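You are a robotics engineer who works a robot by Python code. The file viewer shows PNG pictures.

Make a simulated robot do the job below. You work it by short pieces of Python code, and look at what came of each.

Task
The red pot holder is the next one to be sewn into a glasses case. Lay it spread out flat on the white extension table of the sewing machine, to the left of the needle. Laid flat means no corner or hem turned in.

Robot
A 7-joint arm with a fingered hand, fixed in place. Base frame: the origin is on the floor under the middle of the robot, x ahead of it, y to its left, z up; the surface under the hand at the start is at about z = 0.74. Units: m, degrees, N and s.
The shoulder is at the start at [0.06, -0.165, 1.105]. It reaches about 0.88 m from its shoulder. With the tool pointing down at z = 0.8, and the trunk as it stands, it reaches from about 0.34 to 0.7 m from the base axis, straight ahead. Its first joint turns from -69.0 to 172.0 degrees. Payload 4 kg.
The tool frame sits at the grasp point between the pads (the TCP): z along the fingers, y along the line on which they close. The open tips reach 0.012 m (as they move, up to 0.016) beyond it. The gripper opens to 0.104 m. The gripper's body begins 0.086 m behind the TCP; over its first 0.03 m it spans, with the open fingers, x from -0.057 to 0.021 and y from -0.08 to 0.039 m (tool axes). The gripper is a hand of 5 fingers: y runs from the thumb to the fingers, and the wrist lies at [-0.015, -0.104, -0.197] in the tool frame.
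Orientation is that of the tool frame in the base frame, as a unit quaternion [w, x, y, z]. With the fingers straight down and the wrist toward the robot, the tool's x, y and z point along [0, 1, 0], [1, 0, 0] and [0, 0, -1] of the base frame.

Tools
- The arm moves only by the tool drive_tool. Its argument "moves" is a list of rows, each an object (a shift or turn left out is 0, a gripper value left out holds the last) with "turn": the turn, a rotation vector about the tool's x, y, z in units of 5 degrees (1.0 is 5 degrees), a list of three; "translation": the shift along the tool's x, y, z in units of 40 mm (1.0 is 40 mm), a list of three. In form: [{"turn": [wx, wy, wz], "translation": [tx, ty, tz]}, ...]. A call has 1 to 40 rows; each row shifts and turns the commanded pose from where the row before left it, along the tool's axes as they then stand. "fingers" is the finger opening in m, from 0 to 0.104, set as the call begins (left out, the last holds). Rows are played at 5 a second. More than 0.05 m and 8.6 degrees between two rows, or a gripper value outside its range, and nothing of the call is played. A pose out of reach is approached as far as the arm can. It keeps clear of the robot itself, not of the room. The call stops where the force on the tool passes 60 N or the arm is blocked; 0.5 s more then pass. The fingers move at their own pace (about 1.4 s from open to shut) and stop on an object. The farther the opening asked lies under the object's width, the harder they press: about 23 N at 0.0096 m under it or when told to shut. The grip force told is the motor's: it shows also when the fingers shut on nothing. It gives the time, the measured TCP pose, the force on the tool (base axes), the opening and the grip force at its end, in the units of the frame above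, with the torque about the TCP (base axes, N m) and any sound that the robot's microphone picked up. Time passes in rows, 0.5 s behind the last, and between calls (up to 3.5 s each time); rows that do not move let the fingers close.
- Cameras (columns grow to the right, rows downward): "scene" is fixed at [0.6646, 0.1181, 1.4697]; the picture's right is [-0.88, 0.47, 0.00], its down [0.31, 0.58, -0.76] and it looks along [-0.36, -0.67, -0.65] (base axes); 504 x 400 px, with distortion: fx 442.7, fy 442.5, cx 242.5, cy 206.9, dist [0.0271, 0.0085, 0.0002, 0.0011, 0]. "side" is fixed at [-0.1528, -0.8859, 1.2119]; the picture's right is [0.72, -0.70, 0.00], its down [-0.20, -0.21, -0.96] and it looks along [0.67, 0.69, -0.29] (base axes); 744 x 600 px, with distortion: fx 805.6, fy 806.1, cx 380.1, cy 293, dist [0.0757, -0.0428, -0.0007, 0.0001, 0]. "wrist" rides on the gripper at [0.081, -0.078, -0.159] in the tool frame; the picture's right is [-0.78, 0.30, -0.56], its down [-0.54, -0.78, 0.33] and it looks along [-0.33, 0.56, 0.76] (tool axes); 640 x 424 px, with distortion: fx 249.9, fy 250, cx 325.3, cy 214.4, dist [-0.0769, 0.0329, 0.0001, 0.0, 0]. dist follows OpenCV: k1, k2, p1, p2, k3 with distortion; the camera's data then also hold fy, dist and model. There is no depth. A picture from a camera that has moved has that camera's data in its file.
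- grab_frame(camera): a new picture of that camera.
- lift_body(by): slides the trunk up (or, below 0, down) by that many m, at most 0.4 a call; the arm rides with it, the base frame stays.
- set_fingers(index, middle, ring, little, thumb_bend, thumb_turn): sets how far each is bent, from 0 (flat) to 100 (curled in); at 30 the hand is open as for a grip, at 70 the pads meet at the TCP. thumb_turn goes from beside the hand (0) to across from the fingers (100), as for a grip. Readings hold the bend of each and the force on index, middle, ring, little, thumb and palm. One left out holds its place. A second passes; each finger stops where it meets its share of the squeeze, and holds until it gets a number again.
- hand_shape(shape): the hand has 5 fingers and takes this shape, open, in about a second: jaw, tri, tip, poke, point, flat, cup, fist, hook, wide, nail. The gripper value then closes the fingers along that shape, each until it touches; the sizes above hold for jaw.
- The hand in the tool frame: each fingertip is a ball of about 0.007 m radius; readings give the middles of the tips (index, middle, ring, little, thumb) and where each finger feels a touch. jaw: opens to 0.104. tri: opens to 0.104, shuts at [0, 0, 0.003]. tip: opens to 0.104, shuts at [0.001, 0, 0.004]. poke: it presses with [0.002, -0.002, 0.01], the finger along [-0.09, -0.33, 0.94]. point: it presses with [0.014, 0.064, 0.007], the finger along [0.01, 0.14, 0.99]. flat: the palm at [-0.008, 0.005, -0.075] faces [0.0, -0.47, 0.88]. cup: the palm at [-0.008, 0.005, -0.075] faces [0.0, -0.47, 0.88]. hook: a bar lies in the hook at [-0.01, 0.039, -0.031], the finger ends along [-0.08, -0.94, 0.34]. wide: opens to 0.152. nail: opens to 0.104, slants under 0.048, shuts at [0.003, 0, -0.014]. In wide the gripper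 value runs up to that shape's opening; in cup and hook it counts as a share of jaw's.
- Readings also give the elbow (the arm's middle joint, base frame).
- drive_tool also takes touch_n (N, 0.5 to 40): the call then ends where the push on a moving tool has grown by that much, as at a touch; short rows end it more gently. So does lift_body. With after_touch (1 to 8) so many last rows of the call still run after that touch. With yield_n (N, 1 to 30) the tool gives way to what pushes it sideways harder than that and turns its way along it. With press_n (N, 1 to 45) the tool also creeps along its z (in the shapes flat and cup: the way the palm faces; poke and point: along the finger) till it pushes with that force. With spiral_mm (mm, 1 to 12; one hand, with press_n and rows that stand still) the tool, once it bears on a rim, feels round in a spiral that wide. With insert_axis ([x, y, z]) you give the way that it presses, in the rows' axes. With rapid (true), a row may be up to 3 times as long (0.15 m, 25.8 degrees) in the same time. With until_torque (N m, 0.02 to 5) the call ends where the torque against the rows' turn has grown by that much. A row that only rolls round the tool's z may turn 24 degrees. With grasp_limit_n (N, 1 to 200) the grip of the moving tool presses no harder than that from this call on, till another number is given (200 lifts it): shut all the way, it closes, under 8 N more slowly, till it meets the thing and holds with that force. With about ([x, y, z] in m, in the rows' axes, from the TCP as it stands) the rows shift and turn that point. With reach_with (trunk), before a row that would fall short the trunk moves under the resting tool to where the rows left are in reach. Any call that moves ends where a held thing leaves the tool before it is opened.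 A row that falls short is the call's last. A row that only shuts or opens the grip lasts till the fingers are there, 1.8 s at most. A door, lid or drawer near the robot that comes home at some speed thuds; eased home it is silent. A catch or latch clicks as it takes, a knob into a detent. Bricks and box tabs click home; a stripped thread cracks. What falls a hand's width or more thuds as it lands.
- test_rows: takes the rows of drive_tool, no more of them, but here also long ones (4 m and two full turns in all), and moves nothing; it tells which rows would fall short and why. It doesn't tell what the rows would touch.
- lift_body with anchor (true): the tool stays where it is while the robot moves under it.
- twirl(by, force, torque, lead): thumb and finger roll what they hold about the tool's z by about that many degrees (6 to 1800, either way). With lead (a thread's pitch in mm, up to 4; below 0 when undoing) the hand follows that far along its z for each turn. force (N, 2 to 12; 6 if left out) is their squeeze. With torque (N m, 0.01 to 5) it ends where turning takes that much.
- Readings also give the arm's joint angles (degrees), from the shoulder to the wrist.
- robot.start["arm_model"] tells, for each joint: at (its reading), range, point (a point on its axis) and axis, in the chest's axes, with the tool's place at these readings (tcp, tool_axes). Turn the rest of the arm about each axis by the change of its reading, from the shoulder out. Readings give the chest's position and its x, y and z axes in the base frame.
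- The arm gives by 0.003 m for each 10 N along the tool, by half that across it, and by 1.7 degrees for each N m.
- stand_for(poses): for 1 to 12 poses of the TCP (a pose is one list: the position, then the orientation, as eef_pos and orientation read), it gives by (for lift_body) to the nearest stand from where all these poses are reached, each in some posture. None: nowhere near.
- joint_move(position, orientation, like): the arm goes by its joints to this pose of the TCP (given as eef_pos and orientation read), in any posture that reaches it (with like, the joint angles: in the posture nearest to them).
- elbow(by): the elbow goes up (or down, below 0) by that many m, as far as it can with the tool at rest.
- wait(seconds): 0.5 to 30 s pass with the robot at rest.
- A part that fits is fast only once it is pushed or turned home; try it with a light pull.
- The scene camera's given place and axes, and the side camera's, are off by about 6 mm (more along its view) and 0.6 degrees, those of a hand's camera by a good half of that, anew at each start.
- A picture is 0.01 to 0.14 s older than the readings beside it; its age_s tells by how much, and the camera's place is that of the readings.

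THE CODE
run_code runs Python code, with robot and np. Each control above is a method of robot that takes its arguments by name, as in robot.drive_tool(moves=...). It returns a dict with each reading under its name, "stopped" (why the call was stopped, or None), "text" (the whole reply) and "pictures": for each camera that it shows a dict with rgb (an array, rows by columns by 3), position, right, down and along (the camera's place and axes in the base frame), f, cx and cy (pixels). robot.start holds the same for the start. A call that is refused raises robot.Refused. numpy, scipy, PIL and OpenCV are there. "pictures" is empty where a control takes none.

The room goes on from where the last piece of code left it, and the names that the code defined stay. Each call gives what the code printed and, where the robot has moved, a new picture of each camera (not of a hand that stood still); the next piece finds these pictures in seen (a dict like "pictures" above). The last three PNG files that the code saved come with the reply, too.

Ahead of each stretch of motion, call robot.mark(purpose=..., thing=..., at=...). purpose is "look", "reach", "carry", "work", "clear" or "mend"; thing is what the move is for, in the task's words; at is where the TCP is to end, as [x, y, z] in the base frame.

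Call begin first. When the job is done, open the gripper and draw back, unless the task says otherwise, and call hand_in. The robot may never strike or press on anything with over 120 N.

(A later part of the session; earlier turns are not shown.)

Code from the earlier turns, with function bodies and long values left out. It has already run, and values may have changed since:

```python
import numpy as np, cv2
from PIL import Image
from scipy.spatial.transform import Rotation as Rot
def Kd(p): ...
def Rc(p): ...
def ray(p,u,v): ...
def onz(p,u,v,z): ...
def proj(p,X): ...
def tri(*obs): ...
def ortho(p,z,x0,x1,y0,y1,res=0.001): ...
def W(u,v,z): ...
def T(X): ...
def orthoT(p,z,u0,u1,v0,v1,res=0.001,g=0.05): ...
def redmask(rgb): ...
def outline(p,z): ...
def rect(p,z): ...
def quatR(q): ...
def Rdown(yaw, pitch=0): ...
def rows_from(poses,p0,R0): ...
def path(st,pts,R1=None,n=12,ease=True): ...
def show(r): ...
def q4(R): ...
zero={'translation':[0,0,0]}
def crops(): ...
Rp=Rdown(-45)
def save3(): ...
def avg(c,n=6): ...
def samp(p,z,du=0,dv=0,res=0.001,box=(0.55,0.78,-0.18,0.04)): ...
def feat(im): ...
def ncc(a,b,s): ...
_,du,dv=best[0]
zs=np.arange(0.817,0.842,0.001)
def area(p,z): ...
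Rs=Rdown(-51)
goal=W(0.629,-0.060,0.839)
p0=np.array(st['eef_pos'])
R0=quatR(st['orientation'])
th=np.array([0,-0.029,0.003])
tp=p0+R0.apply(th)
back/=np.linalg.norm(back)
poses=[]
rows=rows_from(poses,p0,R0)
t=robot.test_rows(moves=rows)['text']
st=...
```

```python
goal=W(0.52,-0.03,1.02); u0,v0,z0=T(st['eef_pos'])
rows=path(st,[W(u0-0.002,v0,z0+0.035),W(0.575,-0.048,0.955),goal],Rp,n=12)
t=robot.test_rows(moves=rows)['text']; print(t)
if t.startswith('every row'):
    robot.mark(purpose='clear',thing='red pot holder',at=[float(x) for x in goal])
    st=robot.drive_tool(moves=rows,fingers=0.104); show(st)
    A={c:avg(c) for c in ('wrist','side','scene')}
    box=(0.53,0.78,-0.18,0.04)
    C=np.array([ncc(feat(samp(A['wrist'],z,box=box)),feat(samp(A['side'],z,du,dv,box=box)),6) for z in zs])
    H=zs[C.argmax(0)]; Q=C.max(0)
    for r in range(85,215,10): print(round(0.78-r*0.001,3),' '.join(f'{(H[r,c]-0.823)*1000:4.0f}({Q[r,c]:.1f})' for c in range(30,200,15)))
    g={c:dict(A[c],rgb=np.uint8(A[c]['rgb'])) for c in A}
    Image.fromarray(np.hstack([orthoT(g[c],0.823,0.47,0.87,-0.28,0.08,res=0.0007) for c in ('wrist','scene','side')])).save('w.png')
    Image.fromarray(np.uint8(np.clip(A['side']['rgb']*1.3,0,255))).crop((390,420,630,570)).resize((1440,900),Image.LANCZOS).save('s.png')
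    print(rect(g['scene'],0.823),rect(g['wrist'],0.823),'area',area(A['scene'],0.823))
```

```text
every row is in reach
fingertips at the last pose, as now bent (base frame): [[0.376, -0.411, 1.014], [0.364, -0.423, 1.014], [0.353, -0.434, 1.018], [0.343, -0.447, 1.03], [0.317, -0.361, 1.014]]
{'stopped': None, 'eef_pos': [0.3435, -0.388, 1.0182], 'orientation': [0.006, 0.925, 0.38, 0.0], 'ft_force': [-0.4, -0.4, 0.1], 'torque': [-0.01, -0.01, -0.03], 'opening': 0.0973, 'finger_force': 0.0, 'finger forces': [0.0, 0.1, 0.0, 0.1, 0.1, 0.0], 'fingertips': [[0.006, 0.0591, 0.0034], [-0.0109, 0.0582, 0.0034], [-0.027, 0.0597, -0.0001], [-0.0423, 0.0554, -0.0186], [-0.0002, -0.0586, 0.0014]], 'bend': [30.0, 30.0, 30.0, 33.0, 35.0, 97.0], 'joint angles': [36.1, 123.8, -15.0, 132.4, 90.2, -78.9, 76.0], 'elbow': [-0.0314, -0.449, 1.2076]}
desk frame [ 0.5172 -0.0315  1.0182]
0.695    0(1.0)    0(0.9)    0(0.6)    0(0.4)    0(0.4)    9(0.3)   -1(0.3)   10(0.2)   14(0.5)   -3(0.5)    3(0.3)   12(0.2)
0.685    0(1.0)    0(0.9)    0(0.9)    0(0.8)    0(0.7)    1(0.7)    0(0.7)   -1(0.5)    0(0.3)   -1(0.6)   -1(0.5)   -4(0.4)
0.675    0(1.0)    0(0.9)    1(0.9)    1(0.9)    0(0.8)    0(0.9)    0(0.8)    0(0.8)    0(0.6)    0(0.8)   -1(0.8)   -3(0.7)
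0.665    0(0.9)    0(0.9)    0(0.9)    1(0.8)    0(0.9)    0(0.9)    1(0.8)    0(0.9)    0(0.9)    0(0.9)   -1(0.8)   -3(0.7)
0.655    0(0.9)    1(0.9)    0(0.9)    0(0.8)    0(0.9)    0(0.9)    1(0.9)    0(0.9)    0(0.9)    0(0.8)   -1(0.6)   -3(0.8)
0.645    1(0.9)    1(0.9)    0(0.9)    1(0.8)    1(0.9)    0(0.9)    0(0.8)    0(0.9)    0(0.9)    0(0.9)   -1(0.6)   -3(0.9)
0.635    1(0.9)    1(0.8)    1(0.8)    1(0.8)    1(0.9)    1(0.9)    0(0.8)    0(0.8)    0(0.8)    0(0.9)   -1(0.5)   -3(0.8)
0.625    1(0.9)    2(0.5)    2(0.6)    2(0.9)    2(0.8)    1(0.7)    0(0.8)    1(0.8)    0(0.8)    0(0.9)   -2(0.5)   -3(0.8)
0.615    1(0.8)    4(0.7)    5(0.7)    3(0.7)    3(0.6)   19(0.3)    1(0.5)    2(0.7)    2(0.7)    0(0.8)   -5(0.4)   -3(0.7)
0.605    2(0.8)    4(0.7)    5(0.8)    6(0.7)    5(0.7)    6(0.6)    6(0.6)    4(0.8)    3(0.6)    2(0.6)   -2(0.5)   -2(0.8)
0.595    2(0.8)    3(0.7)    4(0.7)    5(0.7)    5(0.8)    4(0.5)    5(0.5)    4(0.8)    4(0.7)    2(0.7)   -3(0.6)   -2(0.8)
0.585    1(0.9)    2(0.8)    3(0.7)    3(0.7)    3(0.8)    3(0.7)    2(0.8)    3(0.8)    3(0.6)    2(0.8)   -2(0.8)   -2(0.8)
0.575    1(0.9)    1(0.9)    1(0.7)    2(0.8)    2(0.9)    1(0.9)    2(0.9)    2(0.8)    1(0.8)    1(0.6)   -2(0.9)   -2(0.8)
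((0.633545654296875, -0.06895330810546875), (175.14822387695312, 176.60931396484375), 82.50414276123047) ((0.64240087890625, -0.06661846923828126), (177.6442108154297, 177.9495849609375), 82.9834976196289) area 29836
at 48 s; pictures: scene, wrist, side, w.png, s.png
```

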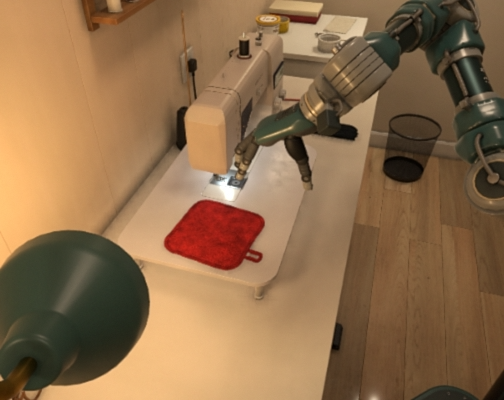

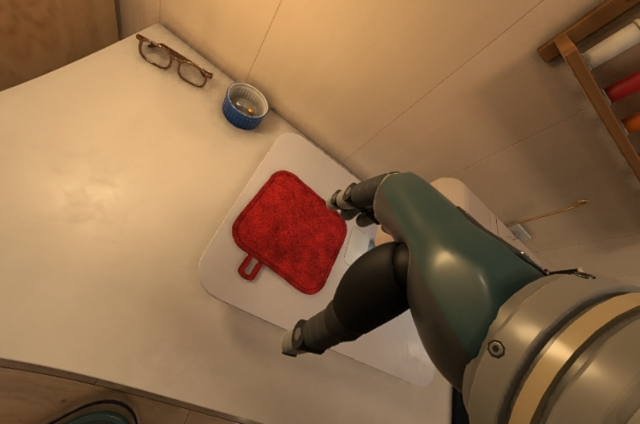

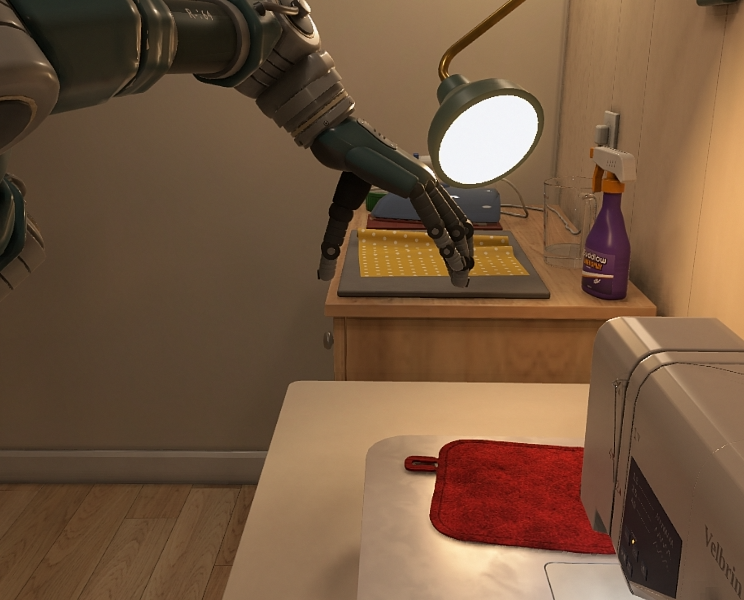

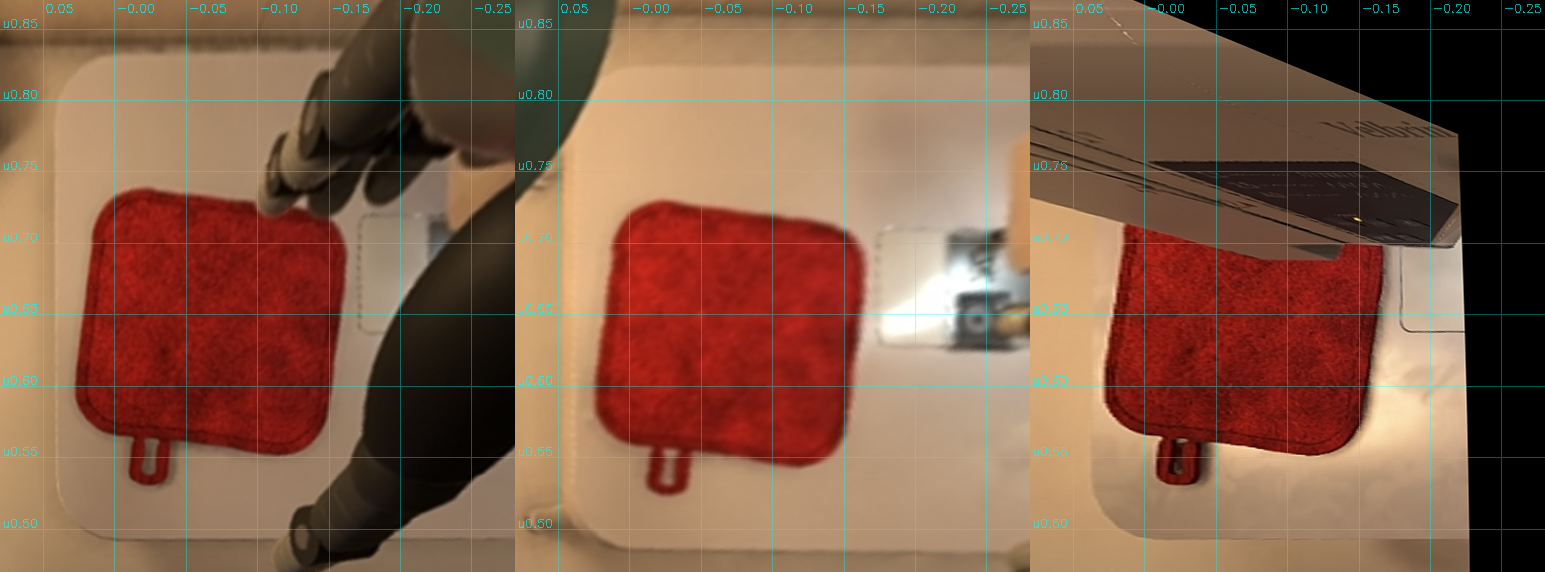

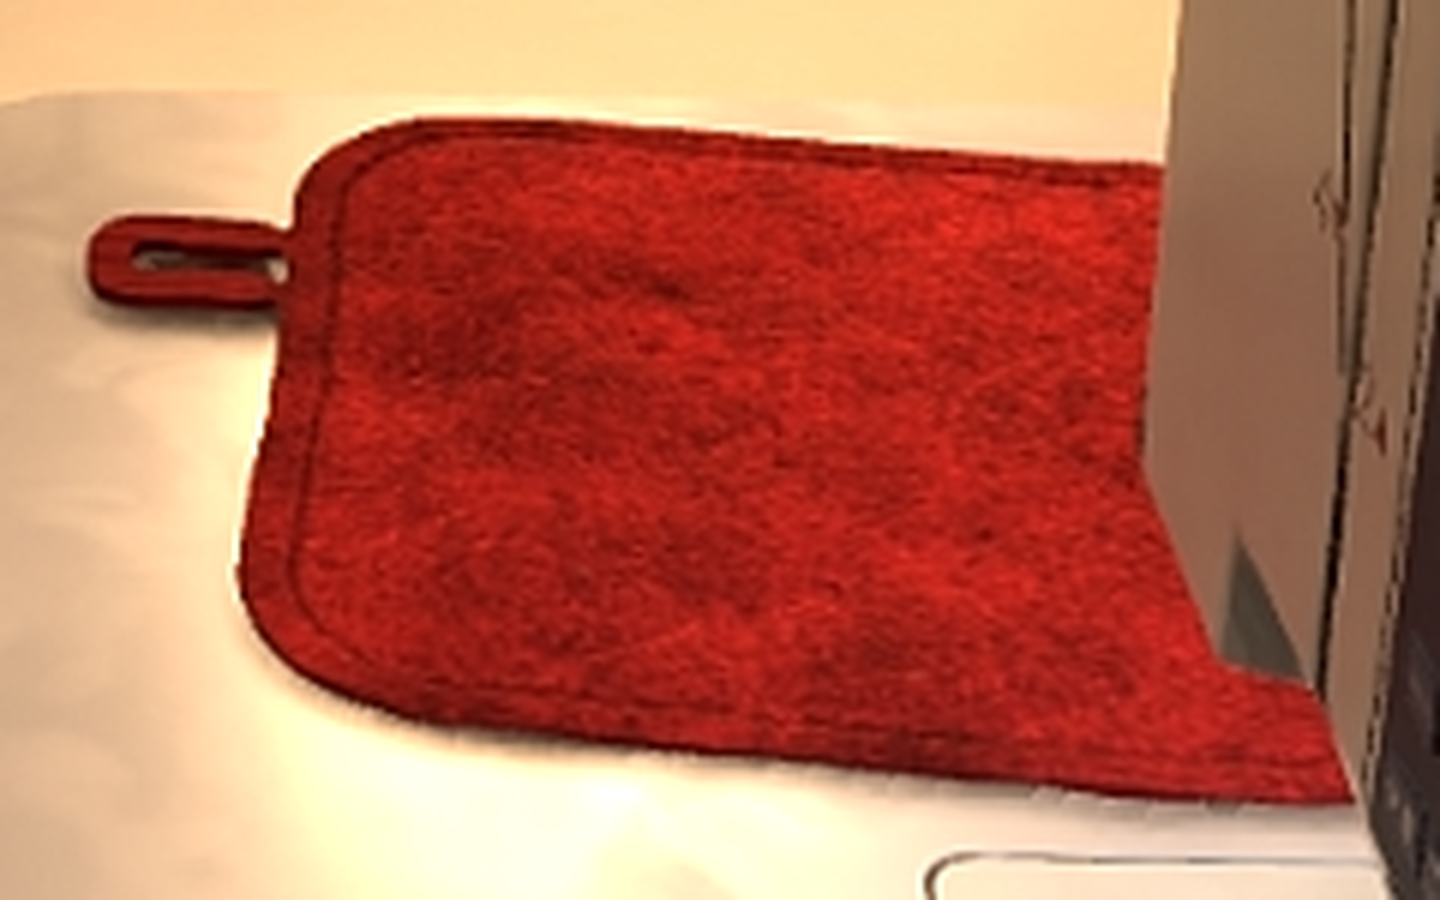

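Request:
hand_in()

```text
Handed in.
```

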